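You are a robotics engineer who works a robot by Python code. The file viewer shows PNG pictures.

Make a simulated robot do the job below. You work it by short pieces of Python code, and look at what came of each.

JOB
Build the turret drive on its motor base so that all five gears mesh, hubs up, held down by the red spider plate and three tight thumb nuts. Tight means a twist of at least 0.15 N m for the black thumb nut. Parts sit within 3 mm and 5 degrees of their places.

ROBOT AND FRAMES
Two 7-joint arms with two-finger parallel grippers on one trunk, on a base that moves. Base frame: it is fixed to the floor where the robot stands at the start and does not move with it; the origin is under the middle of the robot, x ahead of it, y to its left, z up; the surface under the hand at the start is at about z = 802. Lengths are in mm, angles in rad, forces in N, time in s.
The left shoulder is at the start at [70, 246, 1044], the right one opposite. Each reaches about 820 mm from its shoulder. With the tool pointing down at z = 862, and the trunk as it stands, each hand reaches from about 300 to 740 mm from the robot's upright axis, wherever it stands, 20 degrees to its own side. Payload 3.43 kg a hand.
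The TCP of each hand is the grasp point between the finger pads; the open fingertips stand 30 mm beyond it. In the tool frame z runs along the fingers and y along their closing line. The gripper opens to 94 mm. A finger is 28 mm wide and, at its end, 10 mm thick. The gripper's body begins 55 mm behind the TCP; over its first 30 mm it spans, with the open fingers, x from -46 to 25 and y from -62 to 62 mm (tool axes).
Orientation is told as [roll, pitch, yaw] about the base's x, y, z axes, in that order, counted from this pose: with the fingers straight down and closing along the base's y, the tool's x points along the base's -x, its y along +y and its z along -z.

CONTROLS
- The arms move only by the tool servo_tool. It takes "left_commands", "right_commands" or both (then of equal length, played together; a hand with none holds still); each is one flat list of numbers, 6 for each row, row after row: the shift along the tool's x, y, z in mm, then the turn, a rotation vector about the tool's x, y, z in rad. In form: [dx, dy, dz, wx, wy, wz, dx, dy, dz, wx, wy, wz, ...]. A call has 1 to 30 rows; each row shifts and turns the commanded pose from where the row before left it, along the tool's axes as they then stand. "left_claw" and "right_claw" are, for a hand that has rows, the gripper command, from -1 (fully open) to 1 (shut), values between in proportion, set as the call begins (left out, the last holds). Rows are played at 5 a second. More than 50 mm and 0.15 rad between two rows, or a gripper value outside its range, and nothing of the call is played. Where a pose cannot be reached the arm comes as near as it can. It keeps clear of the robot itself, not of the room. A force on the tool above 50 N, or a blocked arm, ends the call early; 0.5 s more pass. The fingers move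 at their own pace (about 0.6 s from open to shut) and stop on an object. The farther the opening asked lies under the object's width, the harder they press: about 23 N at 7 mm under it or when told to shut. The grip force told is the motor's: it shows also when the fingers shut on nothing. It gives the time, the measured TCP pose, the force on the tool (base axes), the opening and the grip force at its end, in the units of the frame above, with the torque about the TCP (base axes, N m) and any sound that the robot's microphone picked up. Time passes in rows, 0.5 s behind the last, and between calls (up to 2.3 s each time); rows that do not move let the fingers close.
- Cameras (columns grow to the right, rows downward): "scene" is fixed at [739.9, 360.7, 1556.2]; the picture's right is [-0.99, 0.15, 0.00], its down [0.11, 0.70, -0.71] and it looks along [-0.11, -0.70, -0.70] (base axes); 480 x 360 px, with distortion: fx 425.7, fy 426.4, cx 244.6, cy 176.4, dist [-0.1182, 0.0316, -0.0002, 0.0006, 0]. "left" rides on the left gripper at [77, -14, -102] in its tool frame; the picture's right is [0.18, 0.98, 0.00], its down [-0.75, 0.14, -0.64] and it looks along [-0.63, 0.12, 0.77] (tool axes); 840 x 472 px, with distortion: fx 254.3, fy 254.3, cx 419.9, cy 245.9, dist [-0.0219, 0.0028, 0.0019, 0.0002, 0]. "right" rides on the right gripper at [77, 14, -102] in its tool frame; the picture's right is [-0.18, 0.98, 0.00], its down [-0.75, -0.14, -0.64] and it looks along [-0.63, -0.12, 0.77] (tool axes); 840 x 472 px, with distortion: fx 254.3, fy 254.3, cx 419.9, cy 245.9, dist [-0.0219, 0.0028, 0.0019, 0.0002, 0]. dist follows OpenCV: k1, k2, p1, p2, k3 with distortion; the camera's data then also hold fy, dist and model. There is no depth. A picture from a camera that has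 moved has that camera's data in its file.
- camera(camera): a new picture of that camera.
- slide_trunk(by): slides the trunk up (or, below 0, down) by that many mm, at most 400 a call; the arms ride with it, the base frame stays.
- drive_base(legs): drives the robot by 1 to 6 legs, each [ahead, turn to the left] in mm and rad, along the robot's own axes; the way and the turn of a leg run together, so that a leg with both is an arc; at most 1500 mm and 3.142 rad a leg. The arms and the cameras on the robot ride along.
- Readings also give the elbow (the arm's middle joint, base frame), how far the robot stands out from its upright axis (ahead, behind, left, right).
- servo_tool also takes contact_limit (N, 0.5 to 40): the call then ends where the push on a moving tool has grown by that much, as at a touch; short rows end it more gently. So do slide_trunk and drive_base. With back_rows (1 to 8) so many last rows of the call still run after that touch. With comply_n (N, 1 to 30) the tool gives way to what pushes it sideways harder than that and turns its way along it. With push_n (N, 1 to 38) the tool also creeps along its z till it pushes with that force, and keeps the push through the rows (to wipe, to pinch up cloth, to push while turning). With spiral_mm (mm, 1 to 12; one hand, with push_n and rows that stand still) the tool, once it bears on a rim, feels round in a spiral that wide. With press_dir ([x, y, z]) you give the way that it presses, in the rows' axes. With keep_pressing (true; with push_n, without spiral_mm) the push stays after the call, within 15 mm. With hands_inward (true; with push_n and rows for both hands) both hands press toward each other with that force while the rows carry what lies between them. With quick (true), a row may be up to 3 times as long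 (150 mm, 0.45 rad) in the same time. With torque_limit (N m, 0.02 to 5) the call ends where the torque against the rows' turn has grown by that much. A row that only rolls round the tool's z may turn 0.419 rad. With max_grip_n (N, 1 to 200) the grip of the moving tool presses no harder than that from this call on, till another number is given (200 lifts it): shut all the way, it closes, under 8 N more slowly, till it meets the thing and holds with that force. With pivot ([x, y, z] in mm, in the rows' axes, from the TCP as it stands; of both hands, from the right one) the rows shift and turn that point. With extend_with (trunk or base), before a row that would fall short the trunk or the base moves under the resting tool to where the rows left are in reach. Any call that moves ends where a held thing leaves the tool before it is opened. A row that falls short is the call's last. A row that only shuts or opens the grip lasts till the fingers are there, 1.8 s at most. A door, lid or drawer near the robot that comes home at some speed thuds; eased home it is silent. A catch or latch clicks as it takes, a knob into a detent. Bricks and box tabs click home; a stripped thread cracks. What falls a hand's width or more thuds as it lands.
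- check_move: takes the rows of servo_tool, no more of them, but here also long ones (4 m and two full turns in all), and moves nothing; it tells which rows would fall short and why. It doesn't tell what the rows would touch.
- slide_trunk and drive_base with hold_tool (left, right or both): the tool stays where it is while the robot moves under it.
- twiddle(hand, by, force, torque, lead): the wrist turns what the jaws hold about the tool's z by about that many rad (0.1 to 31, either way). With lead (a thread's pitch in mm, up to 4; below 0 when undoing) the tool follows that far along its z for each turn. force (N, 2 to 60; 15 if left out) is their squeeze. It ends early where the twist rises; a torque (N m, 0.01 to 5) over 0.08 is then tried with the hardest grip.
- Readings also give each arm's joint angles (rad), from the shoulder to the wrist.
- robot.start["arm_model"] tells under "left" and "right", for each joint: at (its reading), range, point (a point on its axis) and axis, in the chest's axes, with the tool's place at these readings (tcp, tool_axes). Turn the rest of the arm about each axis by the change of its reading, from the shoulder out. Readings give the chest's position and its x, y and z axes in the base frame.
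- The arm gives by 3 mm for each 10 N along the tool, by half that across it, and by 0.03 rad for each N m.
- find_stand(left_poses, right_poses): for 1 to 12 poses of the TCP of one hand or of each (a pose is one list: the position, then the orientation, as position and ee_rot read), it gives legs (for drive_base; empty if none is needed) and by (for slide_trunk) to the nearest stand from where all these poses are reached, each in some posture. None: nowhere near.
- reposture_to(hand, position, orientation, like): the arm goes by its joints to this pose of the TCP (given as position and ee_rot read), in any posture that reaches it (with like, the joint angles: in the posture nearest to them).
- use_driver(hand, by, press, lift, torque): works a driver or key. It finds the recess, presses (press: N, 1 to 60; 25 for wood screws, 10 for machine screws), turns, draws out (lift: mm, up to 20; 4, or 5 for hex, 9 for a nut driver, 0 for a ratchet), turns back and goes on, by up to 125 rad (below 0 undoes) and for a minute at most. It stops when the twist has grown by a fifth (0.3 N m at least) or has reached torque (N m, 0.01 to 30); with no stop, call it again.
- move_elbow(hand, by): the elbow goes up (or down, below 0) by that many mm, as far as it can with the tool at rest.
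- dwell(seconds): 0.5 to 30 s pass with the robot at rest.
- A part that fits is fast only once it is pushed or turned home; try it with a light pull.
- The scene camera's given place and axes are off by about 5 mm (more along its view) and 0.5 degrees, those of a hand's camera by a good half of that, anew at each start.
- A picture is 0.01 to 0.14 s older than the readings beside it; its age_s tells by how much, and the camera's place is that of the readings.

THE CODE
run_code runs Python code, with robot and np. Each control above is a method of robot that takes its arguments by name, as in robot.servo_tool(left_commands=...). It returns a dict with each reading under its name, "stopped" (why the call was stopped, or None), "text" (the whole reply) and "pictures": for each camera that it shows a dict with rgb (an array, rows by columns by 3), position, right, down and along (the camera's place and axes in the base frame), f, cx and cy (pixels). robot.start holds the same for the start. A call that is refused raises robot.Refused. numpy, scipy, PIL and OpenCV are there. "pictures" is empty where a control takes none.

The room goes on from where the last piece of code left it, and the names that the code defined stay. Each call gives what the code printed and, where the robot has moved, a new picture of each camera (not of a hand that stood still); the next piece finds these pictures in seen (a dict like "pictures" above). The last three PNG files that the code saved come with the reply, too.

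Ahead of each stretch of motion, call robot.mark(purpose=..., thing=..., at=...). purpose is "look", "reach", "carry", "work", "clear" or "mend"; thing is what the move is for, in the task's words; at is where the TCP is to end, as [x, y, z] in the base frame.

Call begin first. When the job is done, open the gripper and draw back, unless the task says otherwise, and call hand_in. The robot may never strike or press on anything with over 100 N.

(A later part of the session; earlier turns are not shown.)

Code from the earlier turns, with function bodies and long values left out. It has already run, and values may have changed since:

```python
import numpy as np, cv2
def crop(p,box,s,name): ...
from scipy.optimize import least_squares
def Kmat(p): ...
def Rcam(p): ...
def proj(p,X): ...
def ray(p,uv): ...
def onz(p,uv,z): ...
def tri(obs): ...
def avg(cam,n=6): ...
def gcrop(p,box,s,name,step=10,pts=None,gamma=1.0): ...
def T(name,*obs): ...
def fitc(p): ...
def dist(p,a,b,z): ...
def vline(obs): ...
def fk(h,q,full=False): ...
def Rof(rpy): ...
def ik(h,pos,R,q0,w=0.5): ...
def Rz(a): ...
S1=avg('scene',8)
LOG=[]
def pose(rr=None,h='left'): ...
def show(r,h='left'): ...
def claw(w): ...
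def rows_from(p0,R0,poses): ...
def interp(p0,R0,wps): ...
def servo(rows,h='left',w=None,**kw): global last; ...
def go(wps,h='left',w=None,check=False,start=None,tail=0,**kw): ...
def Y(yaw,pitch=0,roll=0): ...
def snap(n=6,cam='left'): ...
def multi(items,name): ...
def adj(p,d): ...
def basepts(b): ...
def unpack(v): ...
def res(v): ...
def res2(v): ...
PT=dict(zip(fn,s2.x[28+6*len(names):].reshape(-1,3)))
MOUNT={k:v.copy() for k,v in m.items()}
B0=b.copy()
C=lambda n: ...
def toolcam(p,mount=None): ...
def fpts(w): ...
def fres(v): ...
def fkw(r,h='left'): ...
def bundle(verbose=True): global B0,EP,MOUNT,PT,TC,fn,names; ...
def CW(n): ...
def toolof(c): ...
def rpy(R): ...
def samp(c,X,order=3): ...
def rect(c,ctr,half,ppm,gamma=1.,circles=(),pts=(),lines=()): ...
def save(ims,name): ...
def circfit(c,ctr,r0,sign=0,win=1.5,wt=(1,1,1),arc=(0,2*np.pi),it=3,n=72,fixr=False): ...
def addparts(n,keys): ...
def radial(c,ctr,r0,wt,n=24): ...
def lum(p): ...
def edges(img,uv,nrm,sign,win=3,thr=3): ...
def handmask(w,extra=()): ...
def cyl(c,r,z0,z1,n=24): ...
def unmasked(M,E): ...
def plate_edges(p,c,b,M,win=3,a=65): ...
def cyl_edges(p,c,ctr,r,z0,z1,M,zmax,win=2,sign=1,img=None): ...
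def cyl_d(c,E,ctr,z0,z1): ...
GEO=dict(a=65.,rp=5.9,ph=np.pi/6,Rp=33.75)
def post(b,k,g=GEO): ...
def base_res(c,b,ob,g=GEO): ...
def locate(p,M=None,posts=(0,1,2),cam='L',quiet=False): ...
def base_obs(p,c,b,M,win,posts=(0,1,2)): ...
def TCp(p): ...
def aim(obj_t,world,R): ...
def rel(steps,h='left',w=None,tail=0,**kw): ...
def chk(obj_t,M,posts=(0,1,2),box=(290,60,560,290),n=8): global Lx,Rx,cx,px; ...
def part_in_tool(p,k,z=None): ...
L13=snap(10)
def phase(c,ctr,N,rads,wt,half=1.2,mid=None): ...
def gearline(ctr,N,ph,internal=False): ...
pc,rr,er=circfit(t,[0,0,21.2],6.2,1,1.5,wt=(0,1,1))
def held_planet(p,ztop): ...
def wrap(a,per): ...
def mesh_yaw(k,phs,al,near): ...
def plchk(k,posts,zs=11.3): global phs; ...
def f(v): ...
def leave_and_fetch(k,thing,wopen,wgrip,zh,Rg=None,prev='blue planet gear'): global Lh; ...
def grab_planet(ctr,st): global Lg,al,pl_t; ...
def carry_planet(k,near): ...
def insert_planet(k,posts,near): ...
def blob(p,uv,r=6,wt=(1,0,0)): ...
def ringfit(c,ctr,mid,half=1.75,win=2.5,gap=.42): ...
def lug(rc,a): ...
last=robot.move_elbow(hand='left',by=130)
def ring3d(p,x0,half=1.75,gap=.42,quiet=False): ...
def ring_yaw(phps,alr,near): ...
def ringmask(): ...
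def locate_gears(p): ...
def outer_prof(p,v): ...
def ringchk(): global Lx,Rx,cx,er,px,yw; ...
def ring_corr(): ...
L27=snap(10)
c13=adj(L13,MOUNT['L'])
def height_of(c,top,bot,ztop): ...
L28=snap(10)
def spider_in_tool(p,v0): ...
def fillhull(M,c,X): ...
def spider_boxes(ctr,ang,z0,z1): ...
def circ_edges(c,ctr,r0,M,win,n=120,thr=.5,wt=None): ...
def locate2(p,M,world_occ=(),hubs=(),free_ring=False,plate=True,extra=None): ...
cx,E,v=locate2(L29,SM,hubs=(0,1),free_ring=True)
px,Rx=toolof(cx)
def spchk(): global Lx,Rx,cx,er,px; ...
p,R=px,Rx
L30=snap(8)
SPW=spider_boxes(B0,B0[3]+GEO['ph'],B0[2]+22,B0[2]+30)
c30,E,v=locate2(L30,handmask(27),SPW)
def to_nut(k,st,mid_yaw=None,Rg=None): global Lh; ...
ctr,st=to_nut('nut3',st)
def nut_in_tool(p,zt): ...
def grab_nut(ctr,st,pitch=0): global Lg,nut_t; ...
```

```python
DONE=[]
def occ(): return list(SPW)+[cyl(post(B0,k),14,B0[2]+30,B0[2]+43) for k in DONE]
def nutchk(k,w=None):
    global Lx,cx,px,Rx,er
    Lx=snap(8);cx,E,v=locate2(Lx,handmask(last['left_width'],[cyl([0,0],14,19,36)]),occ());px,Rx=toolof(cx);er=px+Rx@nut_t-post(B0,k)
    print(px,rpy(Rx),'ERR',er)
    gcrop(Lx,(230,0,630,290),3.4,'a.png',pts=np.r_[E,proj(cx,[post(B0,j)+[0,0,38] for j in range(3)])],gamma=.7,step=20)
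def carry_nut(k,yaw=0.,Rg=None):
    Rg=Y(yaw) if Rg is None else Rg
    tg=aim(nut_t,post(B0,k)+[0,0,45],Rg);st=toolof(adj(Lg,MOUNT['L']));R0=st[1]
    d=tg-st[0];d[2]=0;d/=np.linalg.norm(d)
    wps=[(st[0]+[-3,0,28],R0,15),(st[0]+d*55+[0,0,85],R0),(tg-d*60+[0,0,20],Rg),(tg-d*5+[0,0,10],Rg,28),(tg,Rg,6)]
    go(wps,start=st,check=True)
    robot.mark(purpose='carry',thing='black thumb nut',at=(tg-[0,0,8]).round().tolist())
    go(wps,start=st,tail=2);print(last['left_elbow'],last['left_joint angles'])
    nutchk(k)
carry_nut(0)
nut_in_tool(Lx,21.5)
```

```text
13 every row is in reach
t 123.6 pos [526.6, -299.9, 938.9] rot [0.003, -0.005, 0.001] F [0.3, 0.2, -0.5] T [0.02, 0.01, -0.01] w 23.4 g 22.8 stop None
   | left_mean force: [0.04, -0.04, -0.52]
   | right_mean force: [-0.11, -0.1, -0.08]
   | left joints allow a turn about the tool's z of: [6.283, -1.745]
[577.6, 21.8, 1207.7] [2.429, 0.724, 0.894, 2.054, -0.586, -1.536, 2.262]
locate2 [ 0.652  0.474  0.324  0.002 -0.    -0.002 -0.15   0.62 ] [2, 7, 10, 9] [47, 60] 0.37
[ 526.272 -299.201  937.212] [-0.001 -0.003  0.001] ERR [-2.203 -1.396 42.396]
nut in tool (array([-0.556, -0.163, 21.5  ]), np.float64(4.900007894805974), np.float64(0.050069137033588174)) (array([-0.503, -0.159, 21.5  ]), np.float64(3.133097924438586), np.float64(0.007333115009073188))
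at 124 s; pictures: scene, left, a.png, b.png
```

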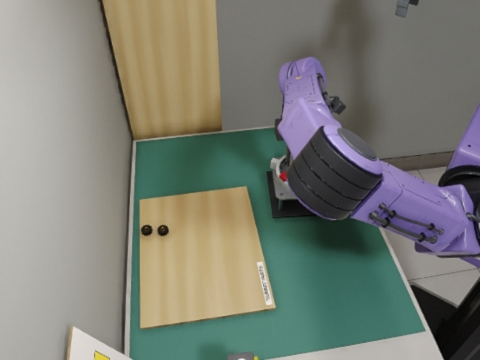

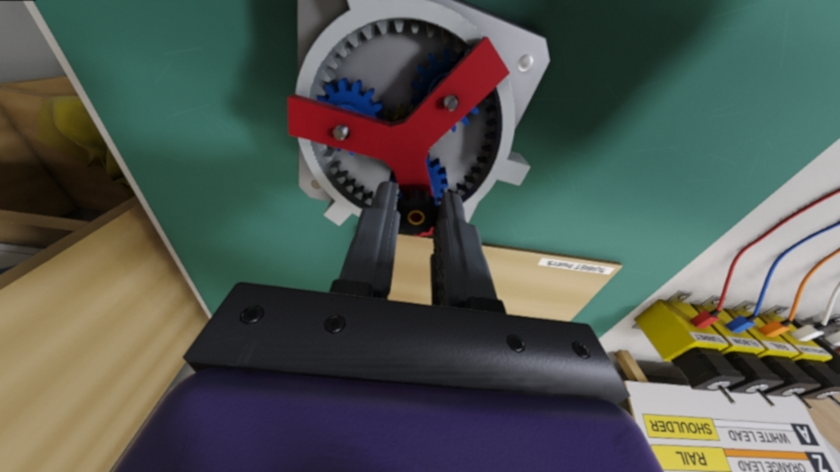

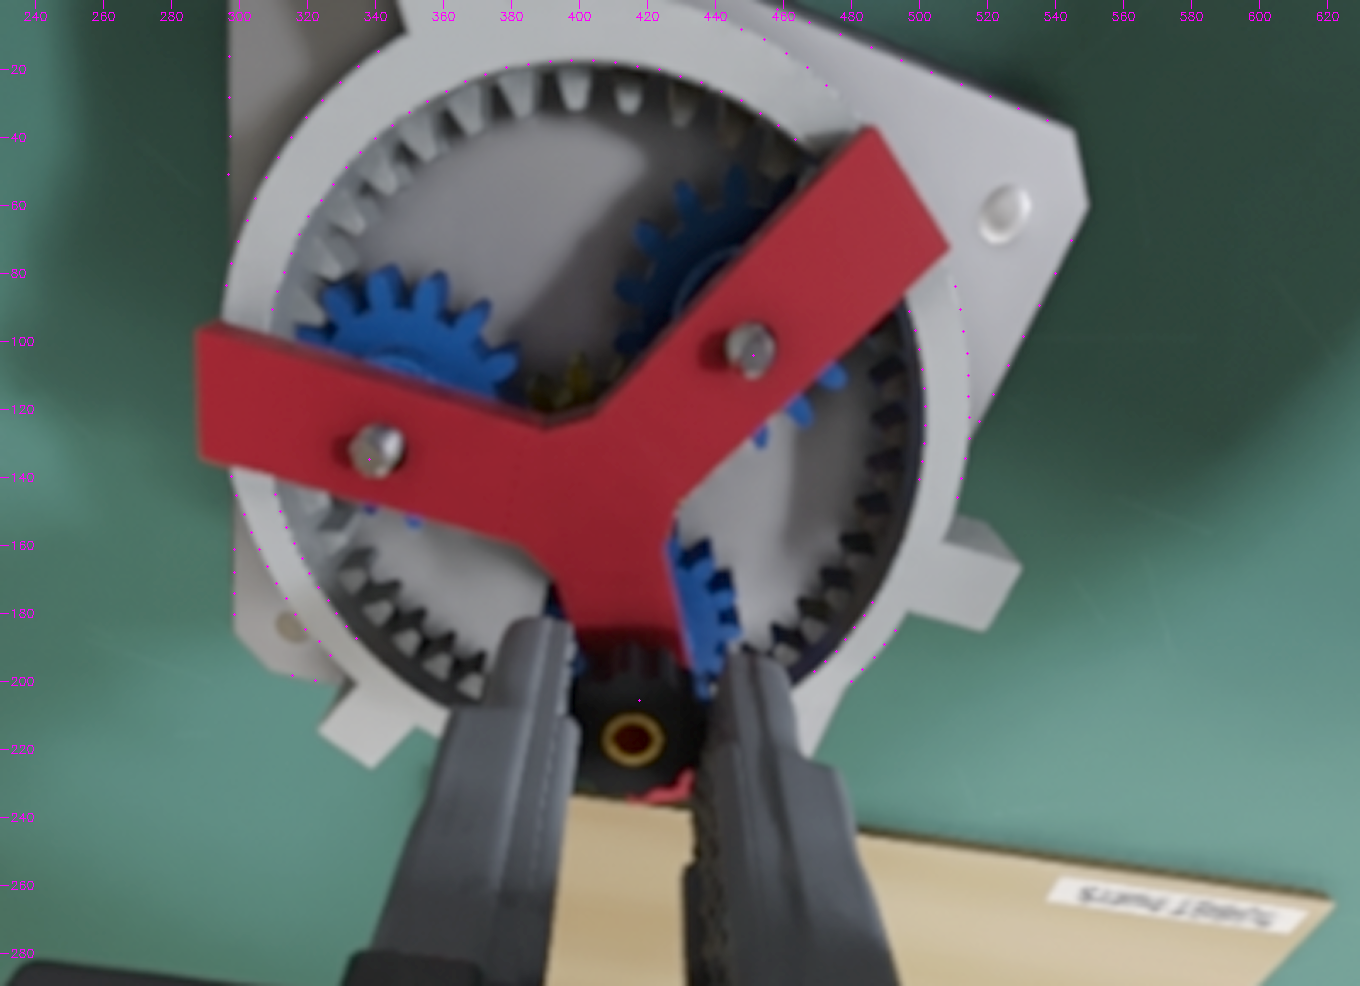

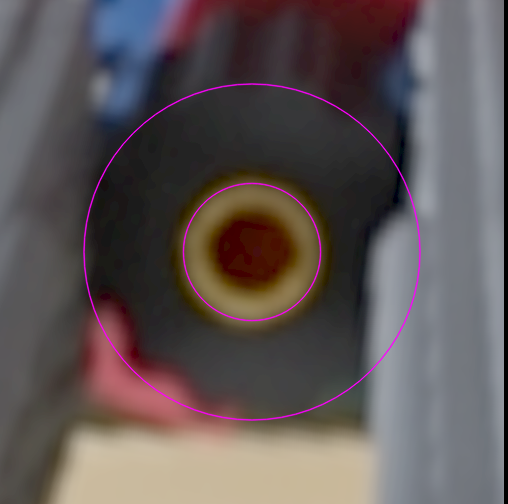

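```python
def seat_nut(k):
    for i in range(3):
        if np.hypot(*er[:2])<.45 and er[2]<41.5: break
        dz=min(0,39.8-er[2]);g=1 if i==0 else .85
        rel([((-er[0]*g,-er[1]*g,dz),0,2 if i==0 else 1)],contact_limit=3,tail=1);nutchk(k)
    assert np.hypot(*er[:2])<.7
    rel([((-er[0]*.6,-er[1]*.6,-.7),0,1),((0,0,-9),0,12)],contact_limit=3.5);nutchk(k)
seat_nut(0)
nut_in_tool(Lx,21.5)
```

```text
t 124.5 pos [530.2, -298.6, 936.2] rot [0.003, -0.005, -0.001] F [0.0, 0.2, -0.6] T [-0.04, -0.01, 0.02] w 23.4 g 23.4 stop None
   | left joints allow a turn about the tool's z of: [6.283, -1.92]
locate2 [ 0.893 -0.312  0.426  0.001 -0.003 -0.001 -0.15   0.62 ] [2, 7, 7, 8] [45, 60] 0.28
[ 529.742 -298.054  934.769] [-0.    -0.004  0.001] ERR [ 1.281 -0.234 39.954]
t 125.1 pos [529.6, -299.1, 937.2] rot [0.003, -0.005, 0.001] F [0.0, -0.2, -0.6] T [0.0, 0.02, -0.07] w 23.4 g 23.0 stop None
   | left joints allow a turn about the tool's z of: [6.283, -1.92]
locate2 [ 0.974 -0.016 -0.678  0.001 -0.002 -0.001 -0.15   0.619] [2, 7, 7, 8] [46, 61] 0.4
[ 529.009 -298.015  934.473] [ 0.001 -0.004  0.001] ERR [ 0.571 -0.157 39.658]
t 125.7 pos [529.0, -298.1, 936.3] rot [0.003, -0.005, -0.001] F [0.2, -0.5, -0.1] T [0.02, -0.03, 0.0] w 23.4 g 23.3 stop None
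   | left joints allow a turn about the tool's z of: [6.283, -1.745]
locate2 [ 1.502 -0.319  1.115  0.001 -0.002 -0.001 -0.15   0.62 ] [2, 7, 8, 8] [45, 59] 0.34
[ 527.901 -296.906  934.454] [ 0.    -0.005  0.001] ERR [-0.511  0.928 39.64 ]
Traceback (most recent call last):
  File "code64", line 9, in <module>
    seat_nut(0)
    ~~~~~~~~^^^
  File "code64", line 7, in seat_nut
    assert np.hypot(*er[:2])<.7
           ^^^^^^^^^^^^^^^^^^^^
AssertionError
at 126 s; pictures: scene, a.png
```

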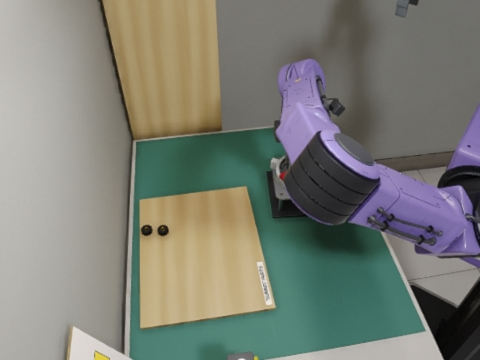

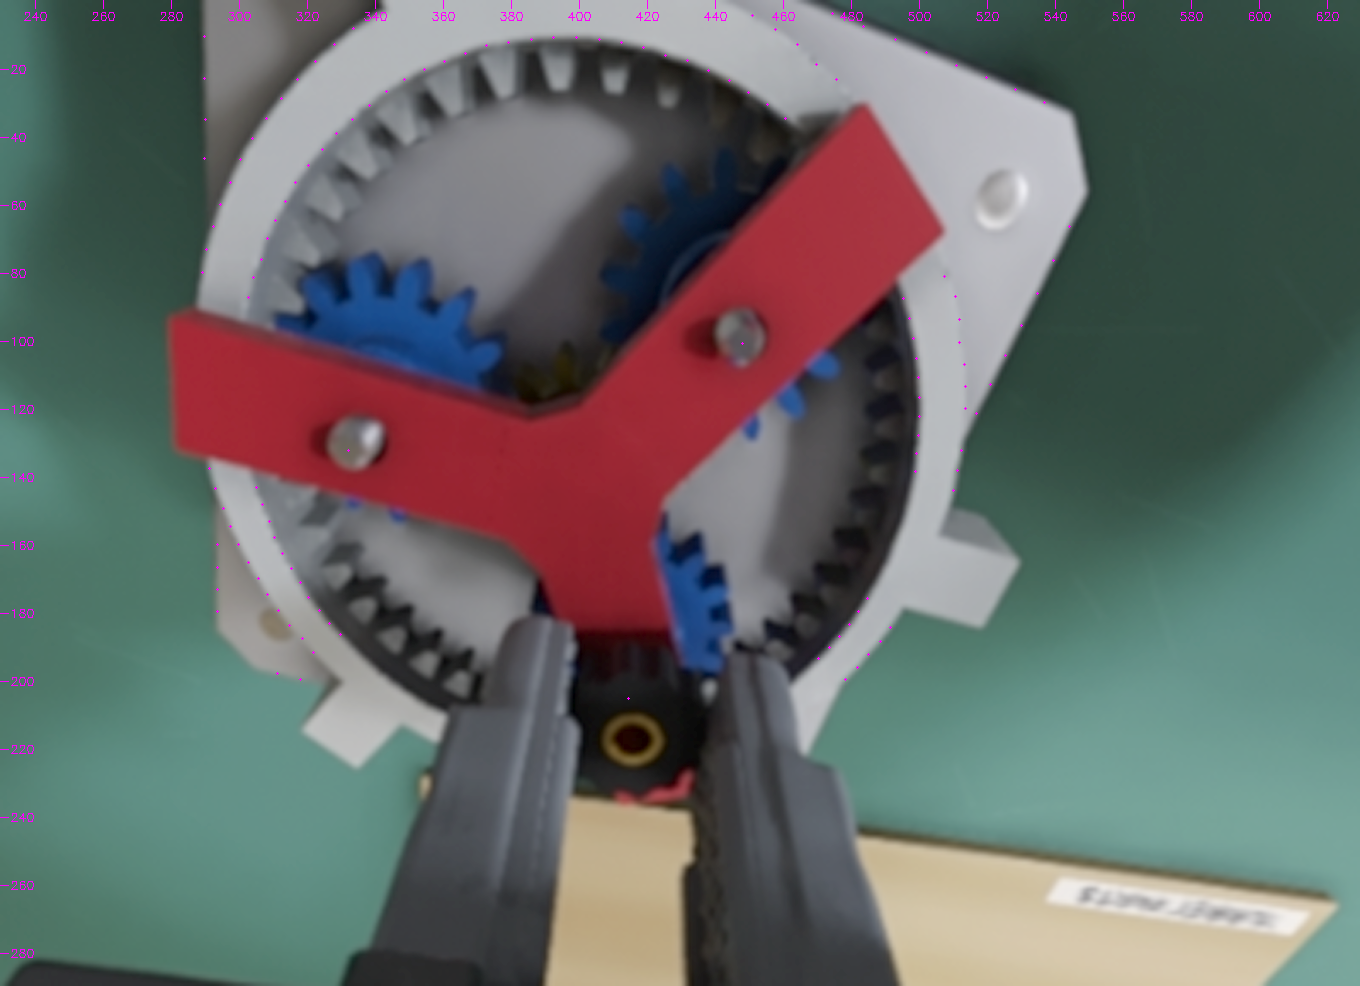

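```python
rel([((-er[0]*.6,-er[1]*.6,-.7),0,1),((0,0,-9),0,12)],contact_limit=3.5);nutchk(0)
nut_in_tool(Lx,21.5)
```

```text
t 127.8 pos [529.9, -298.1, 932.2] rot [0.003, -0.005, -0.001] F [0.6, 0.7, 0.6] T [-0.01, 0.01, -0.01] w 23.4 g 23.1 stop stopped in row 8 (left hand): the force on the tool changed by as much as was asked; the commanded pose now lies on the row's line, as far along as the tool got
   | left joints allow a turn about the tool's z of: [6.283, -1.92]
   | stopped in row 8 (left hand): the force on the tool changed by as much as was asked; the commanded pose now lies on the row's line, as far along as the tool got
locate2 [ 0.758 -0.556 -0.465  0.002 -0.001  0.001 -0.15   0.62 ] [2, 7, 7, 8] [43, 60] 0.44
[ 528.847 -297.959  930.231] [ 0.    -0.002 -0.002] ERR [ 0.316 -0.121 35.415]
nut in tool (array([-1.075, -0.147, 21.5  ]), np.float64(4.967755440600069), np.float64(0.012155377967819625)) (array([-1.049, -0.164, 21.5  ]), np.float64(3.0628674480328137), np.float64(0.09458253389511406))
at 128 s; pictures: scene, left, a.png, b.png
```

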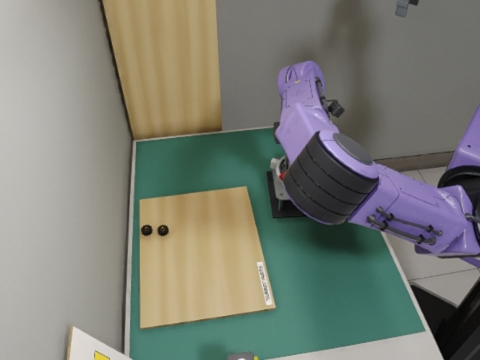

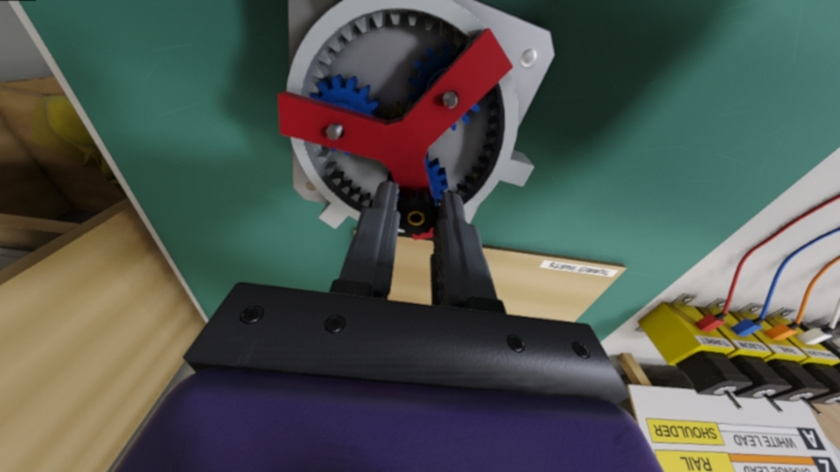

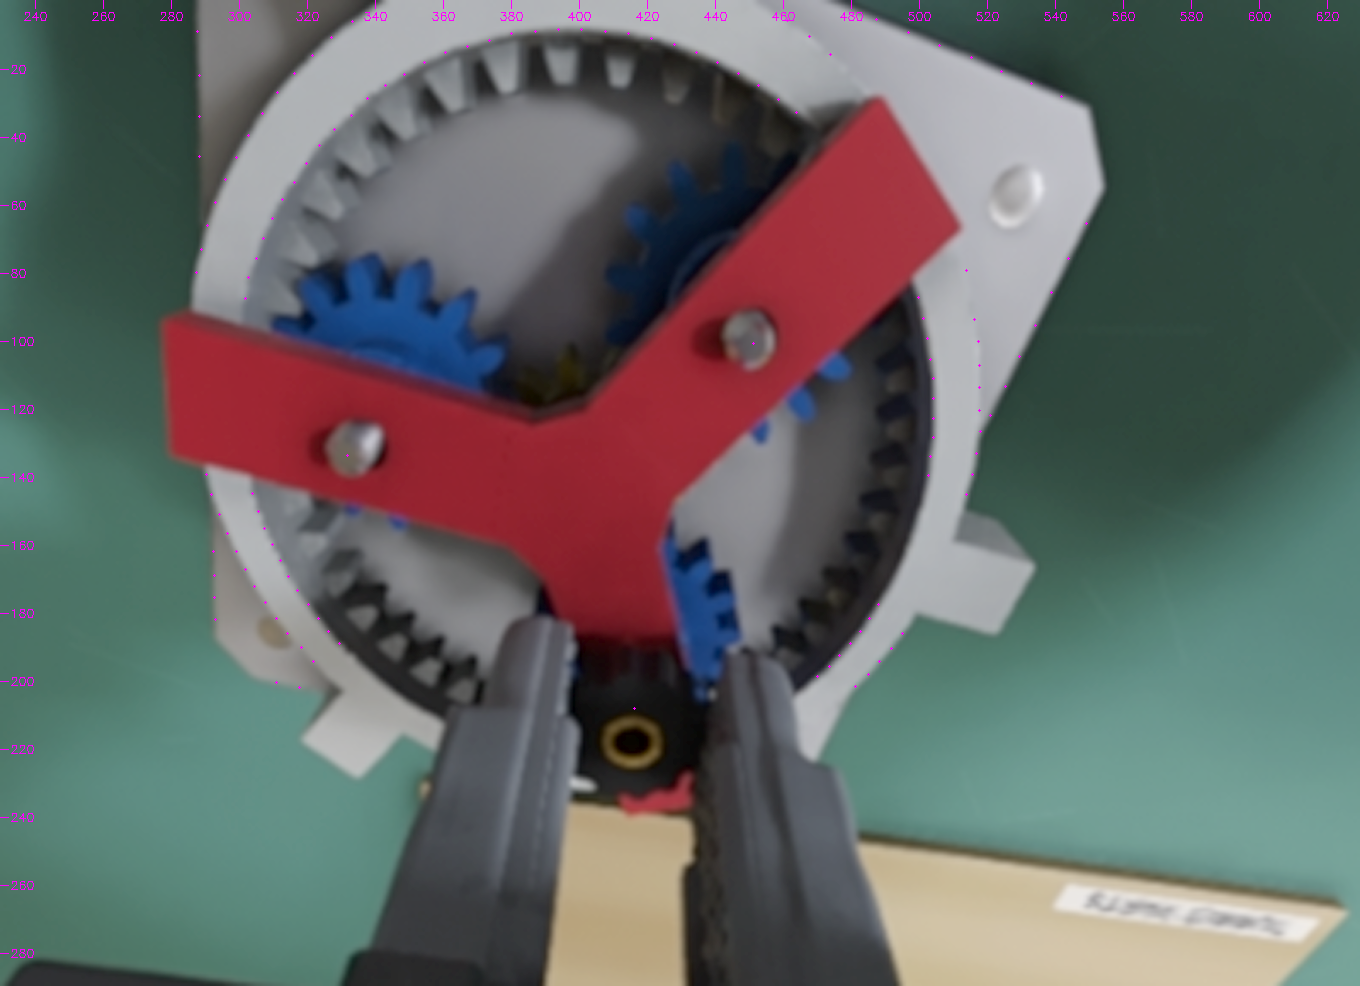

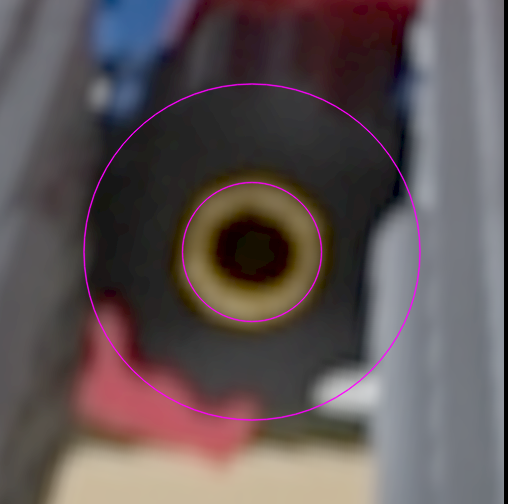

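```python
robot.mark(purpose='work',thing='black thumb nut',at=(post(B0,0)+[0,0,63]).round().tolist())
servo([0,0,0,0,0,.149]*21,push_n=3,pivot=[-.8,0,30],torque_limit=.15)
print(last['left_joint angles'],last['left_elbow'])
nutchk(0);nut_in_tool(Lx,21.5)
```

```text
t 132.6 pos [532.5, -298.7, 932.3] rot [-0.007, 0.008, -3.124] F [2.9, 2.1, 2.6] T [0.18, -0.01, 0.01] w 23.4 g 23.1 stop None
   | left joints allow a turn about the tool's z of: [3.142, -5.061]
[2.009, 0.873, 1.33, 2.051, -0.688, -1.873, -0.611] [615.6, 25.6, 1126.1]
locate2 [ 0.018  0.725  2.526 -0.003 -0.    -0.001 -0.151  0.62 ] [18, 14, 0, 7] [44, 47] 0.49
[ 529.471 -298.445  929.428] [-0.006  0.005 -3.124] ERR [-0.129 -0.112 34.61 ]
nut in tool (array([-0.882, -0.216, 21.5  ]), np.float64(4.918711973177431), np.float64(0.09142661722277712)) (array([-0.706, -0.266, 21.5  ]), np.float64(3.0966396408452206), np.float64(0.10453363448159858))
at 133 s; pictures: scene, left, a.png, b.png
```

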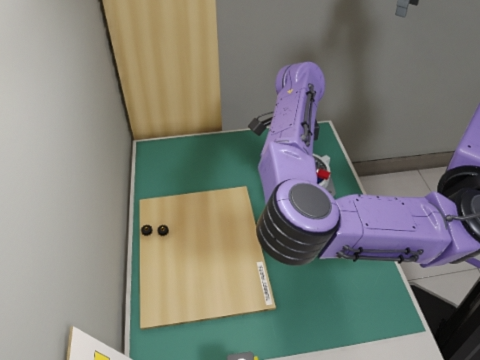

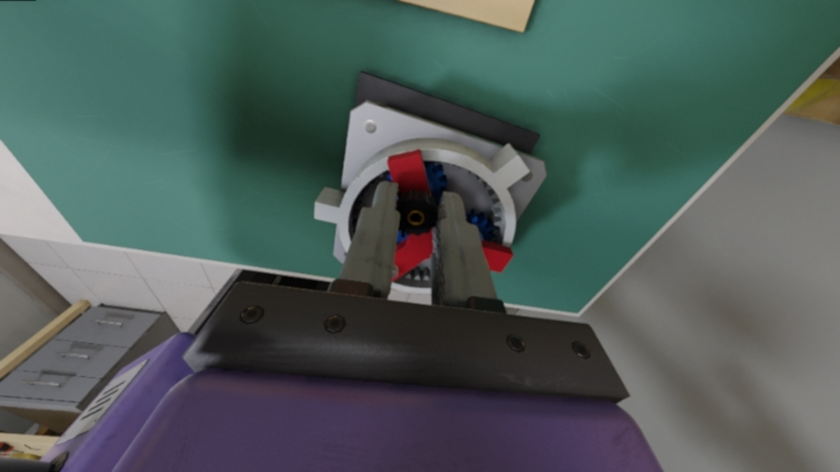

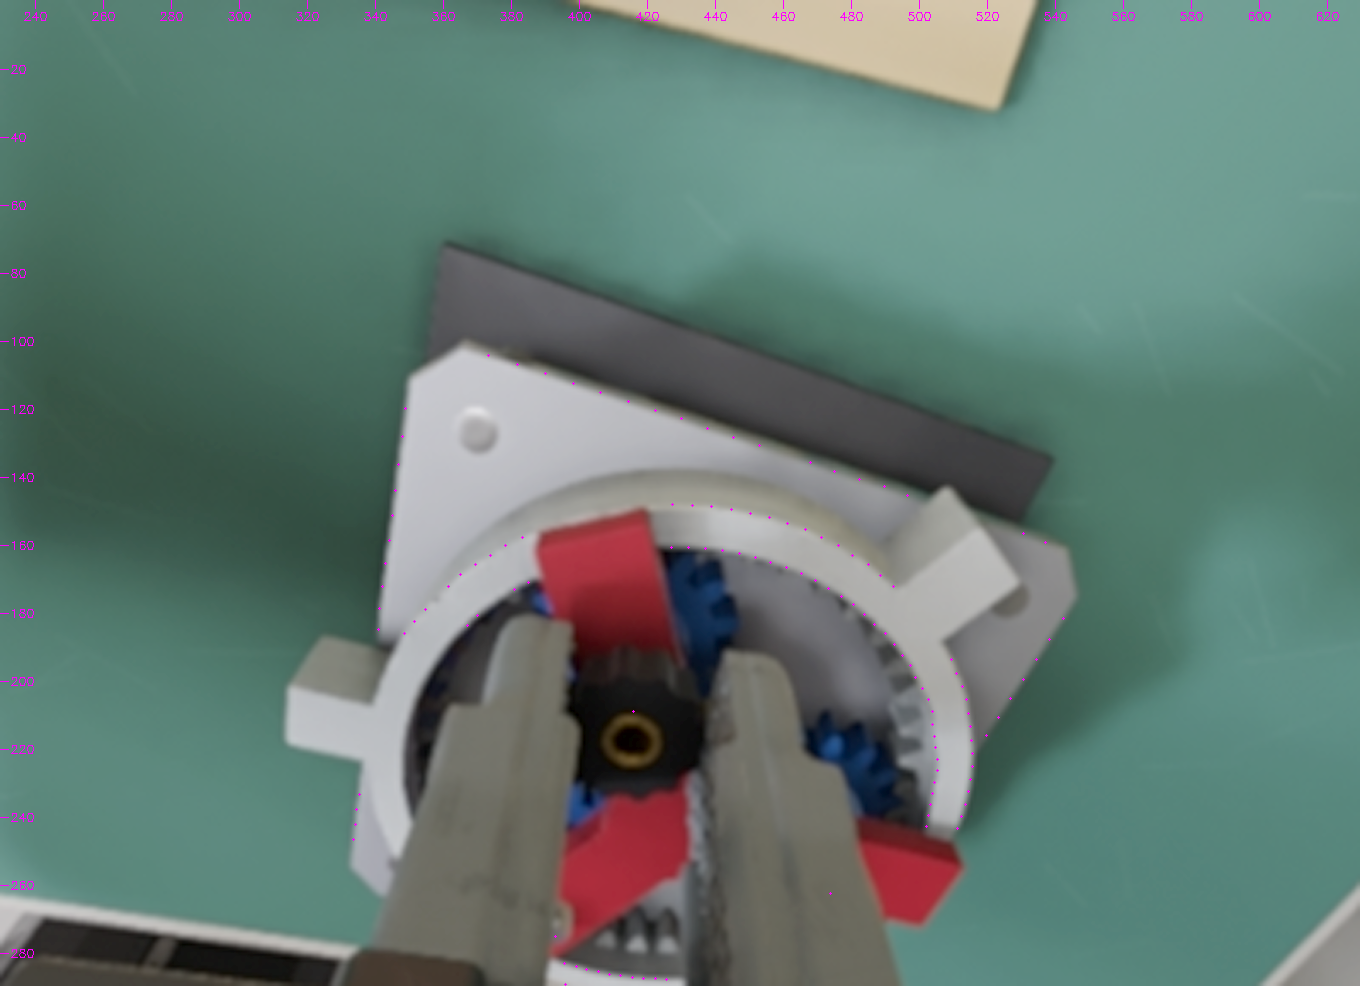

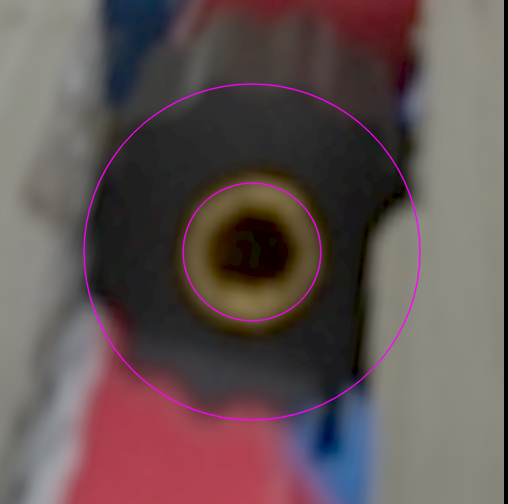

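```python
def tw(by,**kw):
    global last
    last=robot.twiddle(hand='left',by=by,**kw);LOG.append(last);show(last);print(last['left_joint angles'],last['left_elbow'])
def nut_height(k,c=None):
    c=cx if c is None else c
    best=[]
    a=circfit(c,post(B0,k)+[0,0,44],5,-1,2.2,wt=(1,.5,-1),it=3,fixr=True);a=circfit(c,a[0],5,-1,.8,wt=(1,.5,-1),it=2)
    uv=proj(c,a[0]);zs=np.arange(36,54,.05);P=np.array([onz(c,uv,B0[2]+z) for z in zs])-post(B0,k);i=np.argmin(np.hypot(P[:,0],P[:,1]))
    print('nut',k,'top at',P[i],'r',round(a[1],2));return zs[i]
tw(9.4,lead=1,torque=.25)
nutchk(0);nut_height(0)
```

```text
t 158.4 pos [531.3, -296.7, 928.6] rot [0.002, 0.001, -3.107] F [0.5, -0.3, 0.0] T [0.0, -0.03, 0.01] w 37.6 g 0.0 stop None
   | left_mean force: [0.0, 0.23, -0.1]
   | right_mean force: [0.09, 0.46, 0.21]
   | fingers rolled: 9.407
   | strokes: 5
[2.1, 0.864, 1.227, 2.061, -0.689, -1.782, -0.653] [612.6, 25.8, 1141.0]
locate2 [ 1.094  0.19   2.825 -0.003 -0.     0.002 -0.151  0.62 ] [17, 10, 0, 6] [46, 41] 0.51
[ 528.087 -298.51   927.361] [ 0.002  0.    -3.109] ERR [-1.674 -0.465 32.543]
nut 0 top at [ 0.005 -0.071 45.7  ] r 4.96
at 158 s; pictures: scene, left, a.png
```

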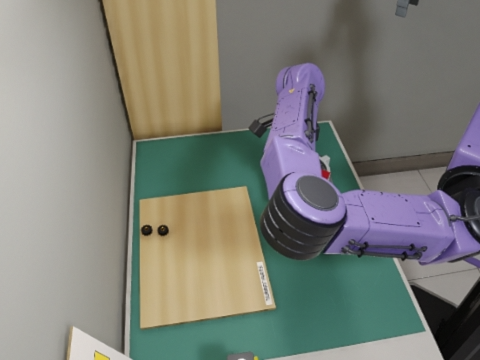

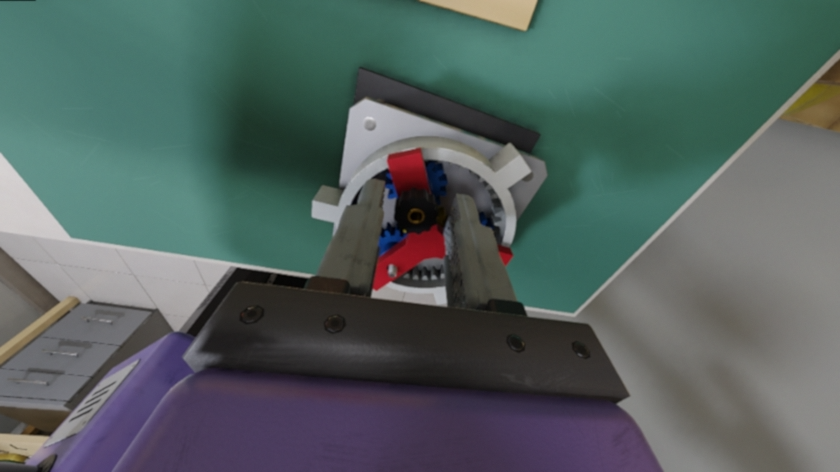

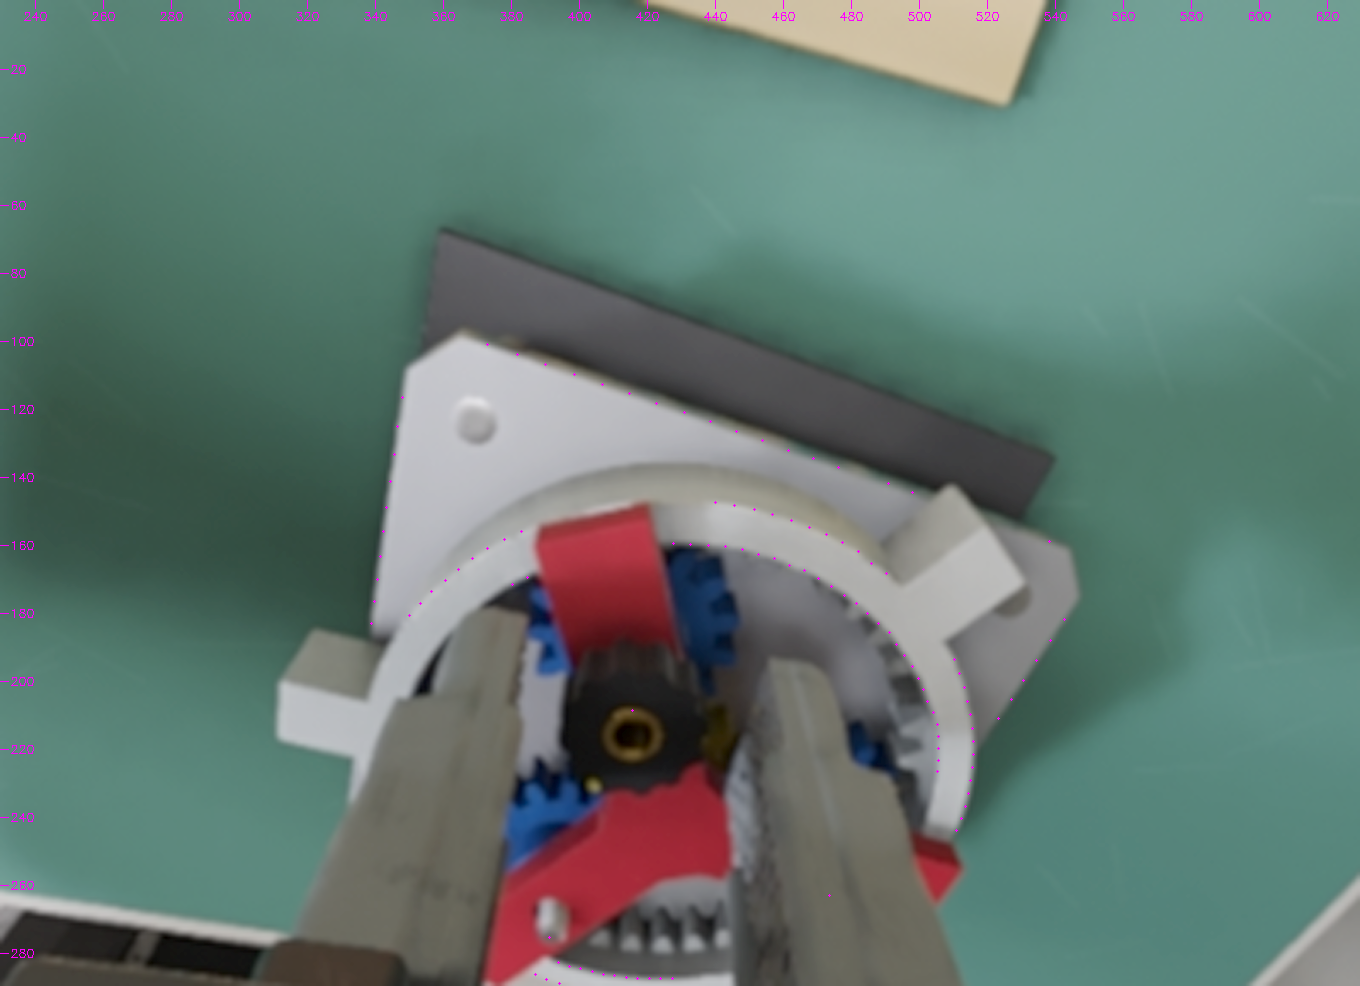

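```python
tw(28,lead=1,torque=.25)
nutchk(0);nut_height(0)
```

```text
t 196.3 pos [531.0, -297.7, 927.6] rot [0.01, 0.003, -2.423] F [0.5, 0.9, 0.9] T [-0.02, 0.01, 0.0] w 37.6 g 0.1 stop the twist at the wrist rose to the torque asked for
   | left_mean force: [-0.11, 0.27, -0.08]
   | right_mean force: [-0.17, -0.1, -0.24]
   | fingers rolled: 12.915
   | strokes: 7
   | stopped: the twist at the wrist rose to the torque asked for
[2.269, 0.815, 1.04, 2.07, -0.675, -1.639, -0.066] [597.7, 27.9, 1170.5]
locate2 [ 1.305 -0.187  3.636 -0.005 -0.018  0.007 -0.15   0.619] [17, 17, 4, 0] [46, 47] 0.53
[ 528.382 -299.354  925.144] [ 0.004 -0.002 -2.442] ERR [-1.321 -1.781 30.327]
nut 0 top at [ 0.199 -0.176 43.5  ] r 4.85
at 196 s; pictures: scene, left, a.png
```

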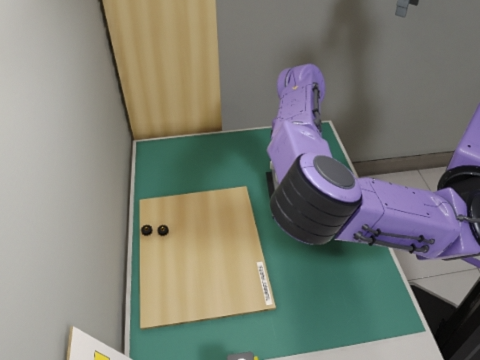

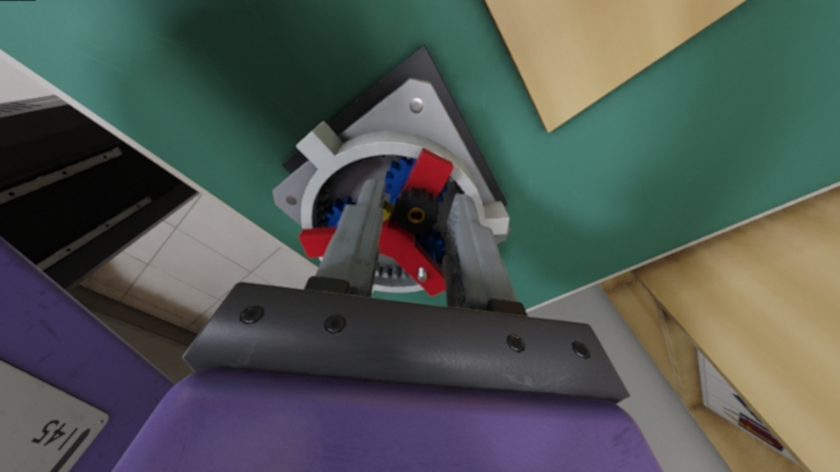

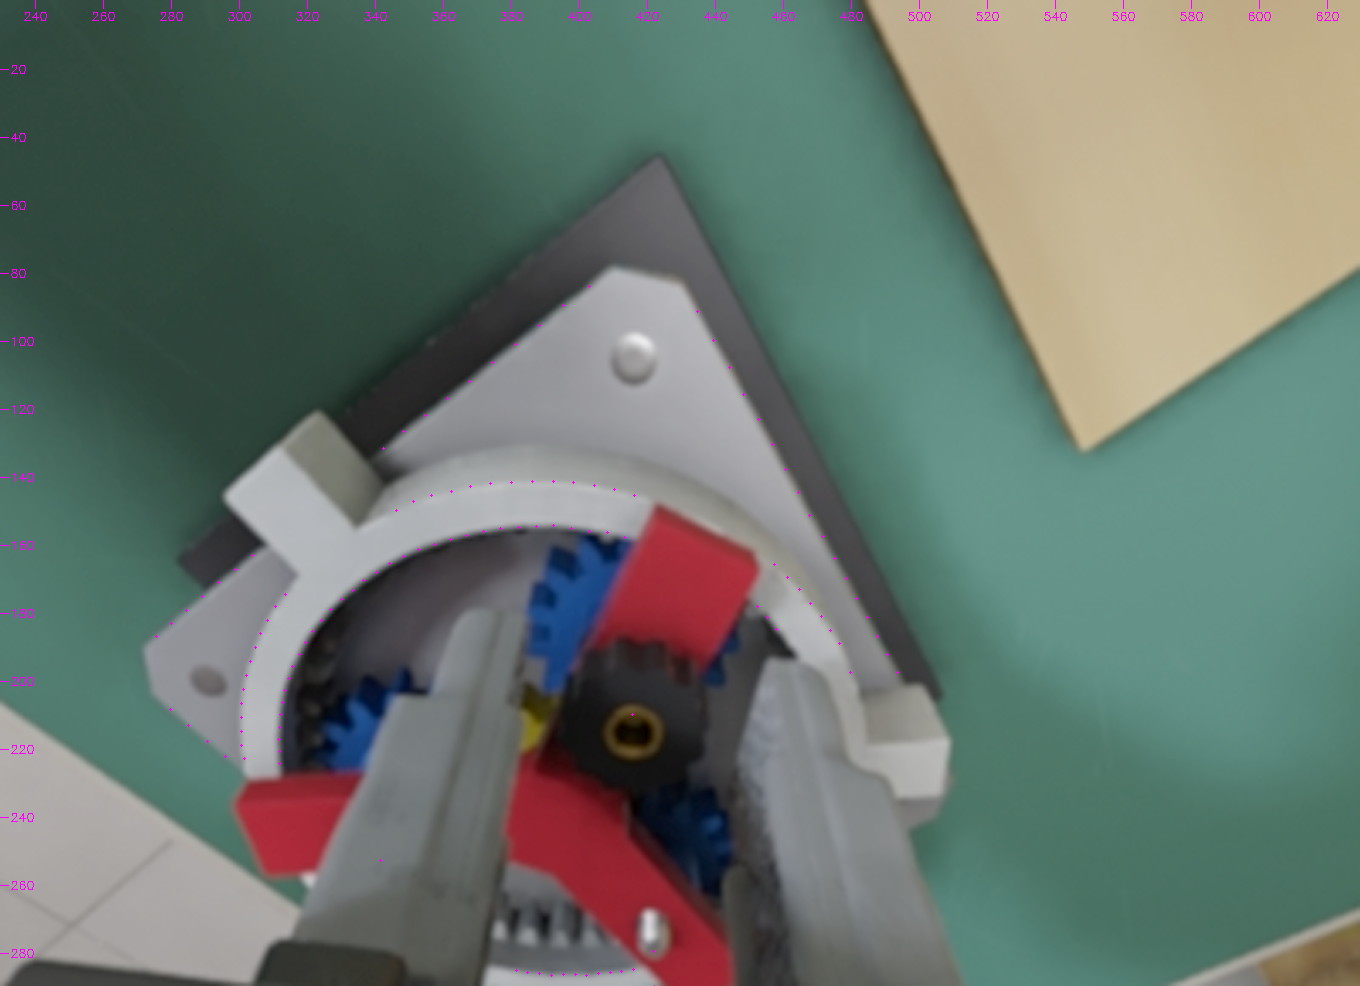

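```python
def board_dirs(p):
    c=adj(p,MOUNT['L']);o=[]
    im=p['rgb'].astype(np.float32);img=im[:,:,0]-im[:,:,1]*.8
    for a,b in(((625,-346),(760,-346)),((623,-340),(622,-230))):
        X=np.c_[np.linspace(a,b,30),np.full(30,810.4)];uv=proj(c,X);d=np.gradient(uv,axis=0);nr=np.c_[d[:,1],-d[:,0]];nr/=np.linalg.norm(nr,axis=1,keepdims=True)
        E,ok=edges(img,uv,nr,0,12,4);ok&=unmasked(handmask(p['w']),E);P=onz(c,E[ok],810.4)
        i=0 if b[0]-a[0]>50 else 1
        s=least_squares(lambda v:P[:,1-i]-v[0]-v[1]*(P[:,i]-a[i]),[a[1-i],0],loss='cauchy',f_scale=.3);o.append((ok.sum(),s.x.round(4).tolist()))
    return o
print(board_dirs(Lx),board_dirs(L30),board_dirs(L27))
print(rpy(toolof(adj(Lx,MOUNT['L']))[1]))
Sx=avg('scene',6)
multi([(S1,(255,140,350,225),6),(Sx,(255,140,350,225),6)],'a.png')
gcrop(Lx,(370,160,470,260),9,'b.png',gamma=.5,pts=proj(cx,cyl(post(B0,0),12,B0[2]+30.5,B0[2]+43.5)))
```

```text
[(np.int64(28), [-350.9859, 0.0144]), (np.int64(24), [625.8222, -0.0129])] [(np.int64(30), [-349.695, 0.0155]), (np.int64(30), [625.5704, -0.0127])] [(np.int64(18), [-349.1938, 0.0097]), (np.int64(30), [624.1856, -0.0134])]
[ 0.012  0.004 -2.424]
at 196 s; pictures: a.png, b.png
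```

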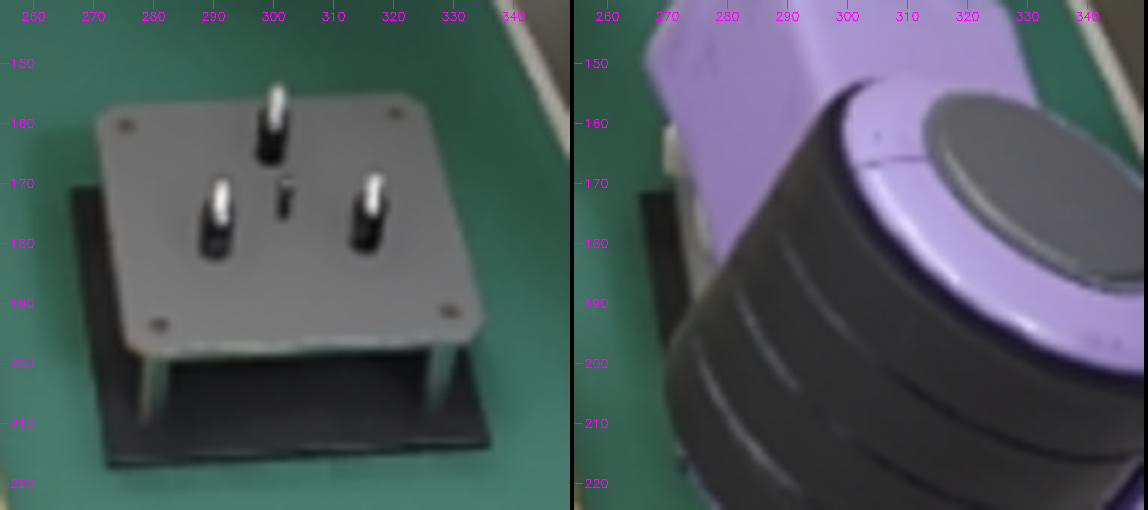

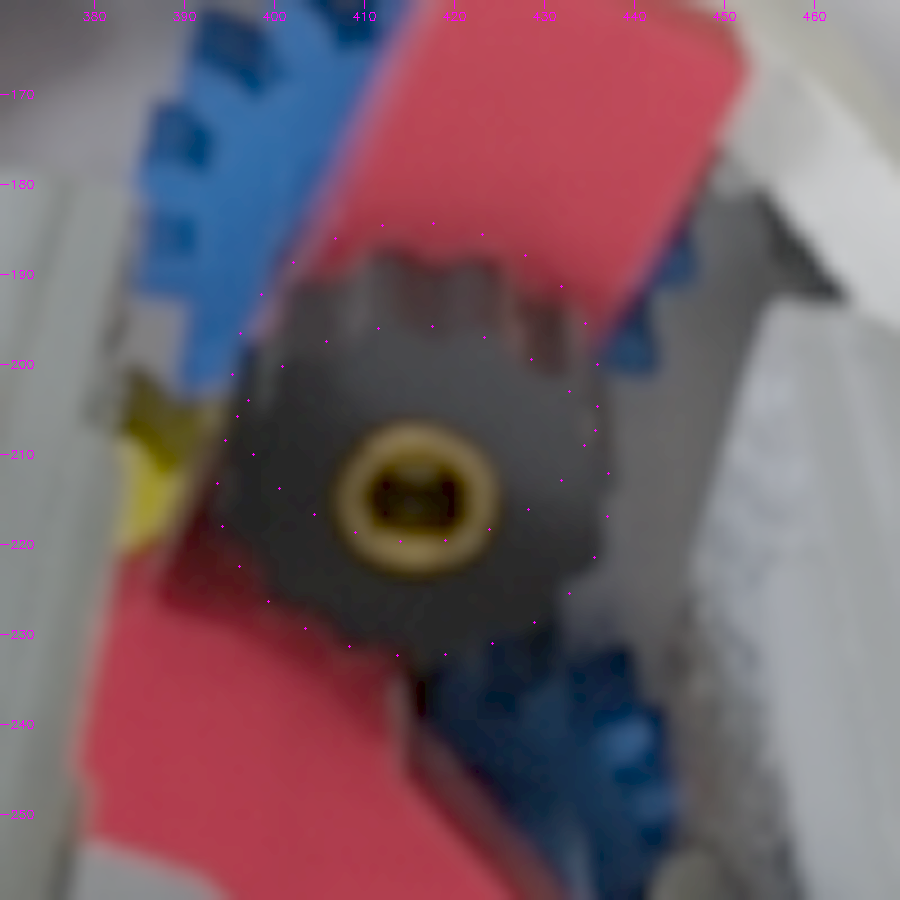

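```python
c27=adj(L27,MOUNT['L']);c28=adj(L28,MOUNT['L'])
print(height_of(c27,(602,152),(595,148),822.9),height_of(c27,(611,144.5),(605.5,138),822.9))
n3=circfit(c28,PT['nut3'],5,-1,2.5,wt=(1,.5,-1),it=4,fixr=True)[0]
n2=circfit(c13,PT['nut3'],5,-1,2.5,wt=(1,.5,-1),it=4,fixr=True)[0]
multi([(L28,(600,135,690,205),7,dict(gamma=.5,pts=proj(c28,cyl(n3,12,810.4,823)))),(L13,(565,180,640,245),8,dict(gamma=.5,pts=proj(c13,cyl(n2,12,810.4,823))))],'a.png')
```

```text
(array([ 786.703, -198.434,  822.9  ]), np.float64(7.000000000020918), np.float64(0.6092863291167201)) (array([ 787.503, -193.349,  822.9  ]), np.float64(6.750000000021146), np.float64(2.7112938947668876))
at 196 s; pictures: a.png
```

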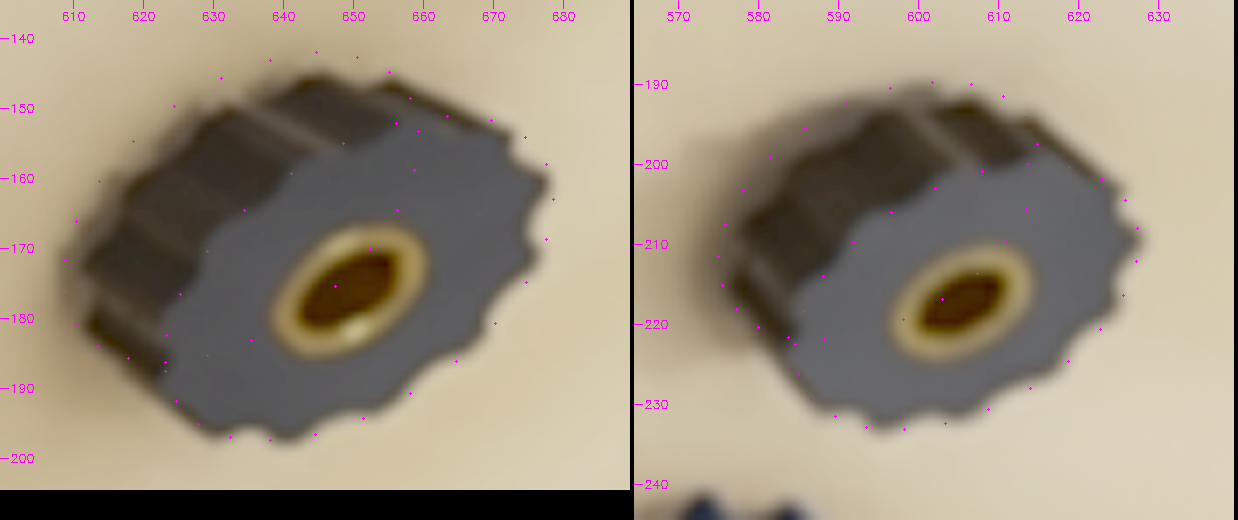

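```python
DONE.append(0)
def leave_nut():
    global Lu
    robot.mark(purpose='clear',thing='black thumb nut',at=(pose()[0]+[0,0,28]).round().tolist())
    rel([((0,0,28),0,2)])
    Lu=snap(8);c=adj(Lu,MOUNT['L']);p,R=toolof(c);return p,Y(rpy(R)[2])
st=leave_nut();cu,E,v=locate2(Lu,handmask(38),occ());nut_height(0,cu)
ctr,st=to_nut('nut2',st)
L31=Lh;S3=avg('scene',8)
multi([(S1,(255,140,350,225),6),(S3,(255,140,350,225),6)],'b.png')
```

```text
t 197.2 pos [530.6, -297.7, 955.3] rot [0.012, 0.003, -2.423] F [-0.3, 0.8, 0.5] T [0.01, 0.0, 0.02] w 37.6 g 0.1 stop None
   | left joints allow a turn about the tool's z of: [3.84, -4.014]
locate2 [ 2.526 -0.446  3.856 -0.005 -0.016  0.006 -0.151  0.618] [17, 17, 4, 0] [50, 54] 0.77
nut 0 top at [ 0.196 -0.165 43.3  ] r 4.82
22 every row is in reach
t 202.3 pos [831.8, -239.7, 868.4] rot [-0.002, -0.007, -0.005] F [-0.7, 0.1, 0.1] T [-0.01, 0.02, 0.01] w 30.6 g 0.0 stop None
   | left joints allow a turn about the tool's z of: [4.538, -2.269]
[607.6, -5.6, 1150.2] [2.159, 0.696, 0.518, 1.162, -0.457, -1.452, 1.292]
nut2 [ 829.317 -238.821  822.823] 3.09 0.01 tool [ 831.757 -241.117  866.297] [-0.001 -0.008 -0.005] in tool [ 2.789  2.308 43.453]
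at 202 s; pictures: scene, left, a.png, b.png
```

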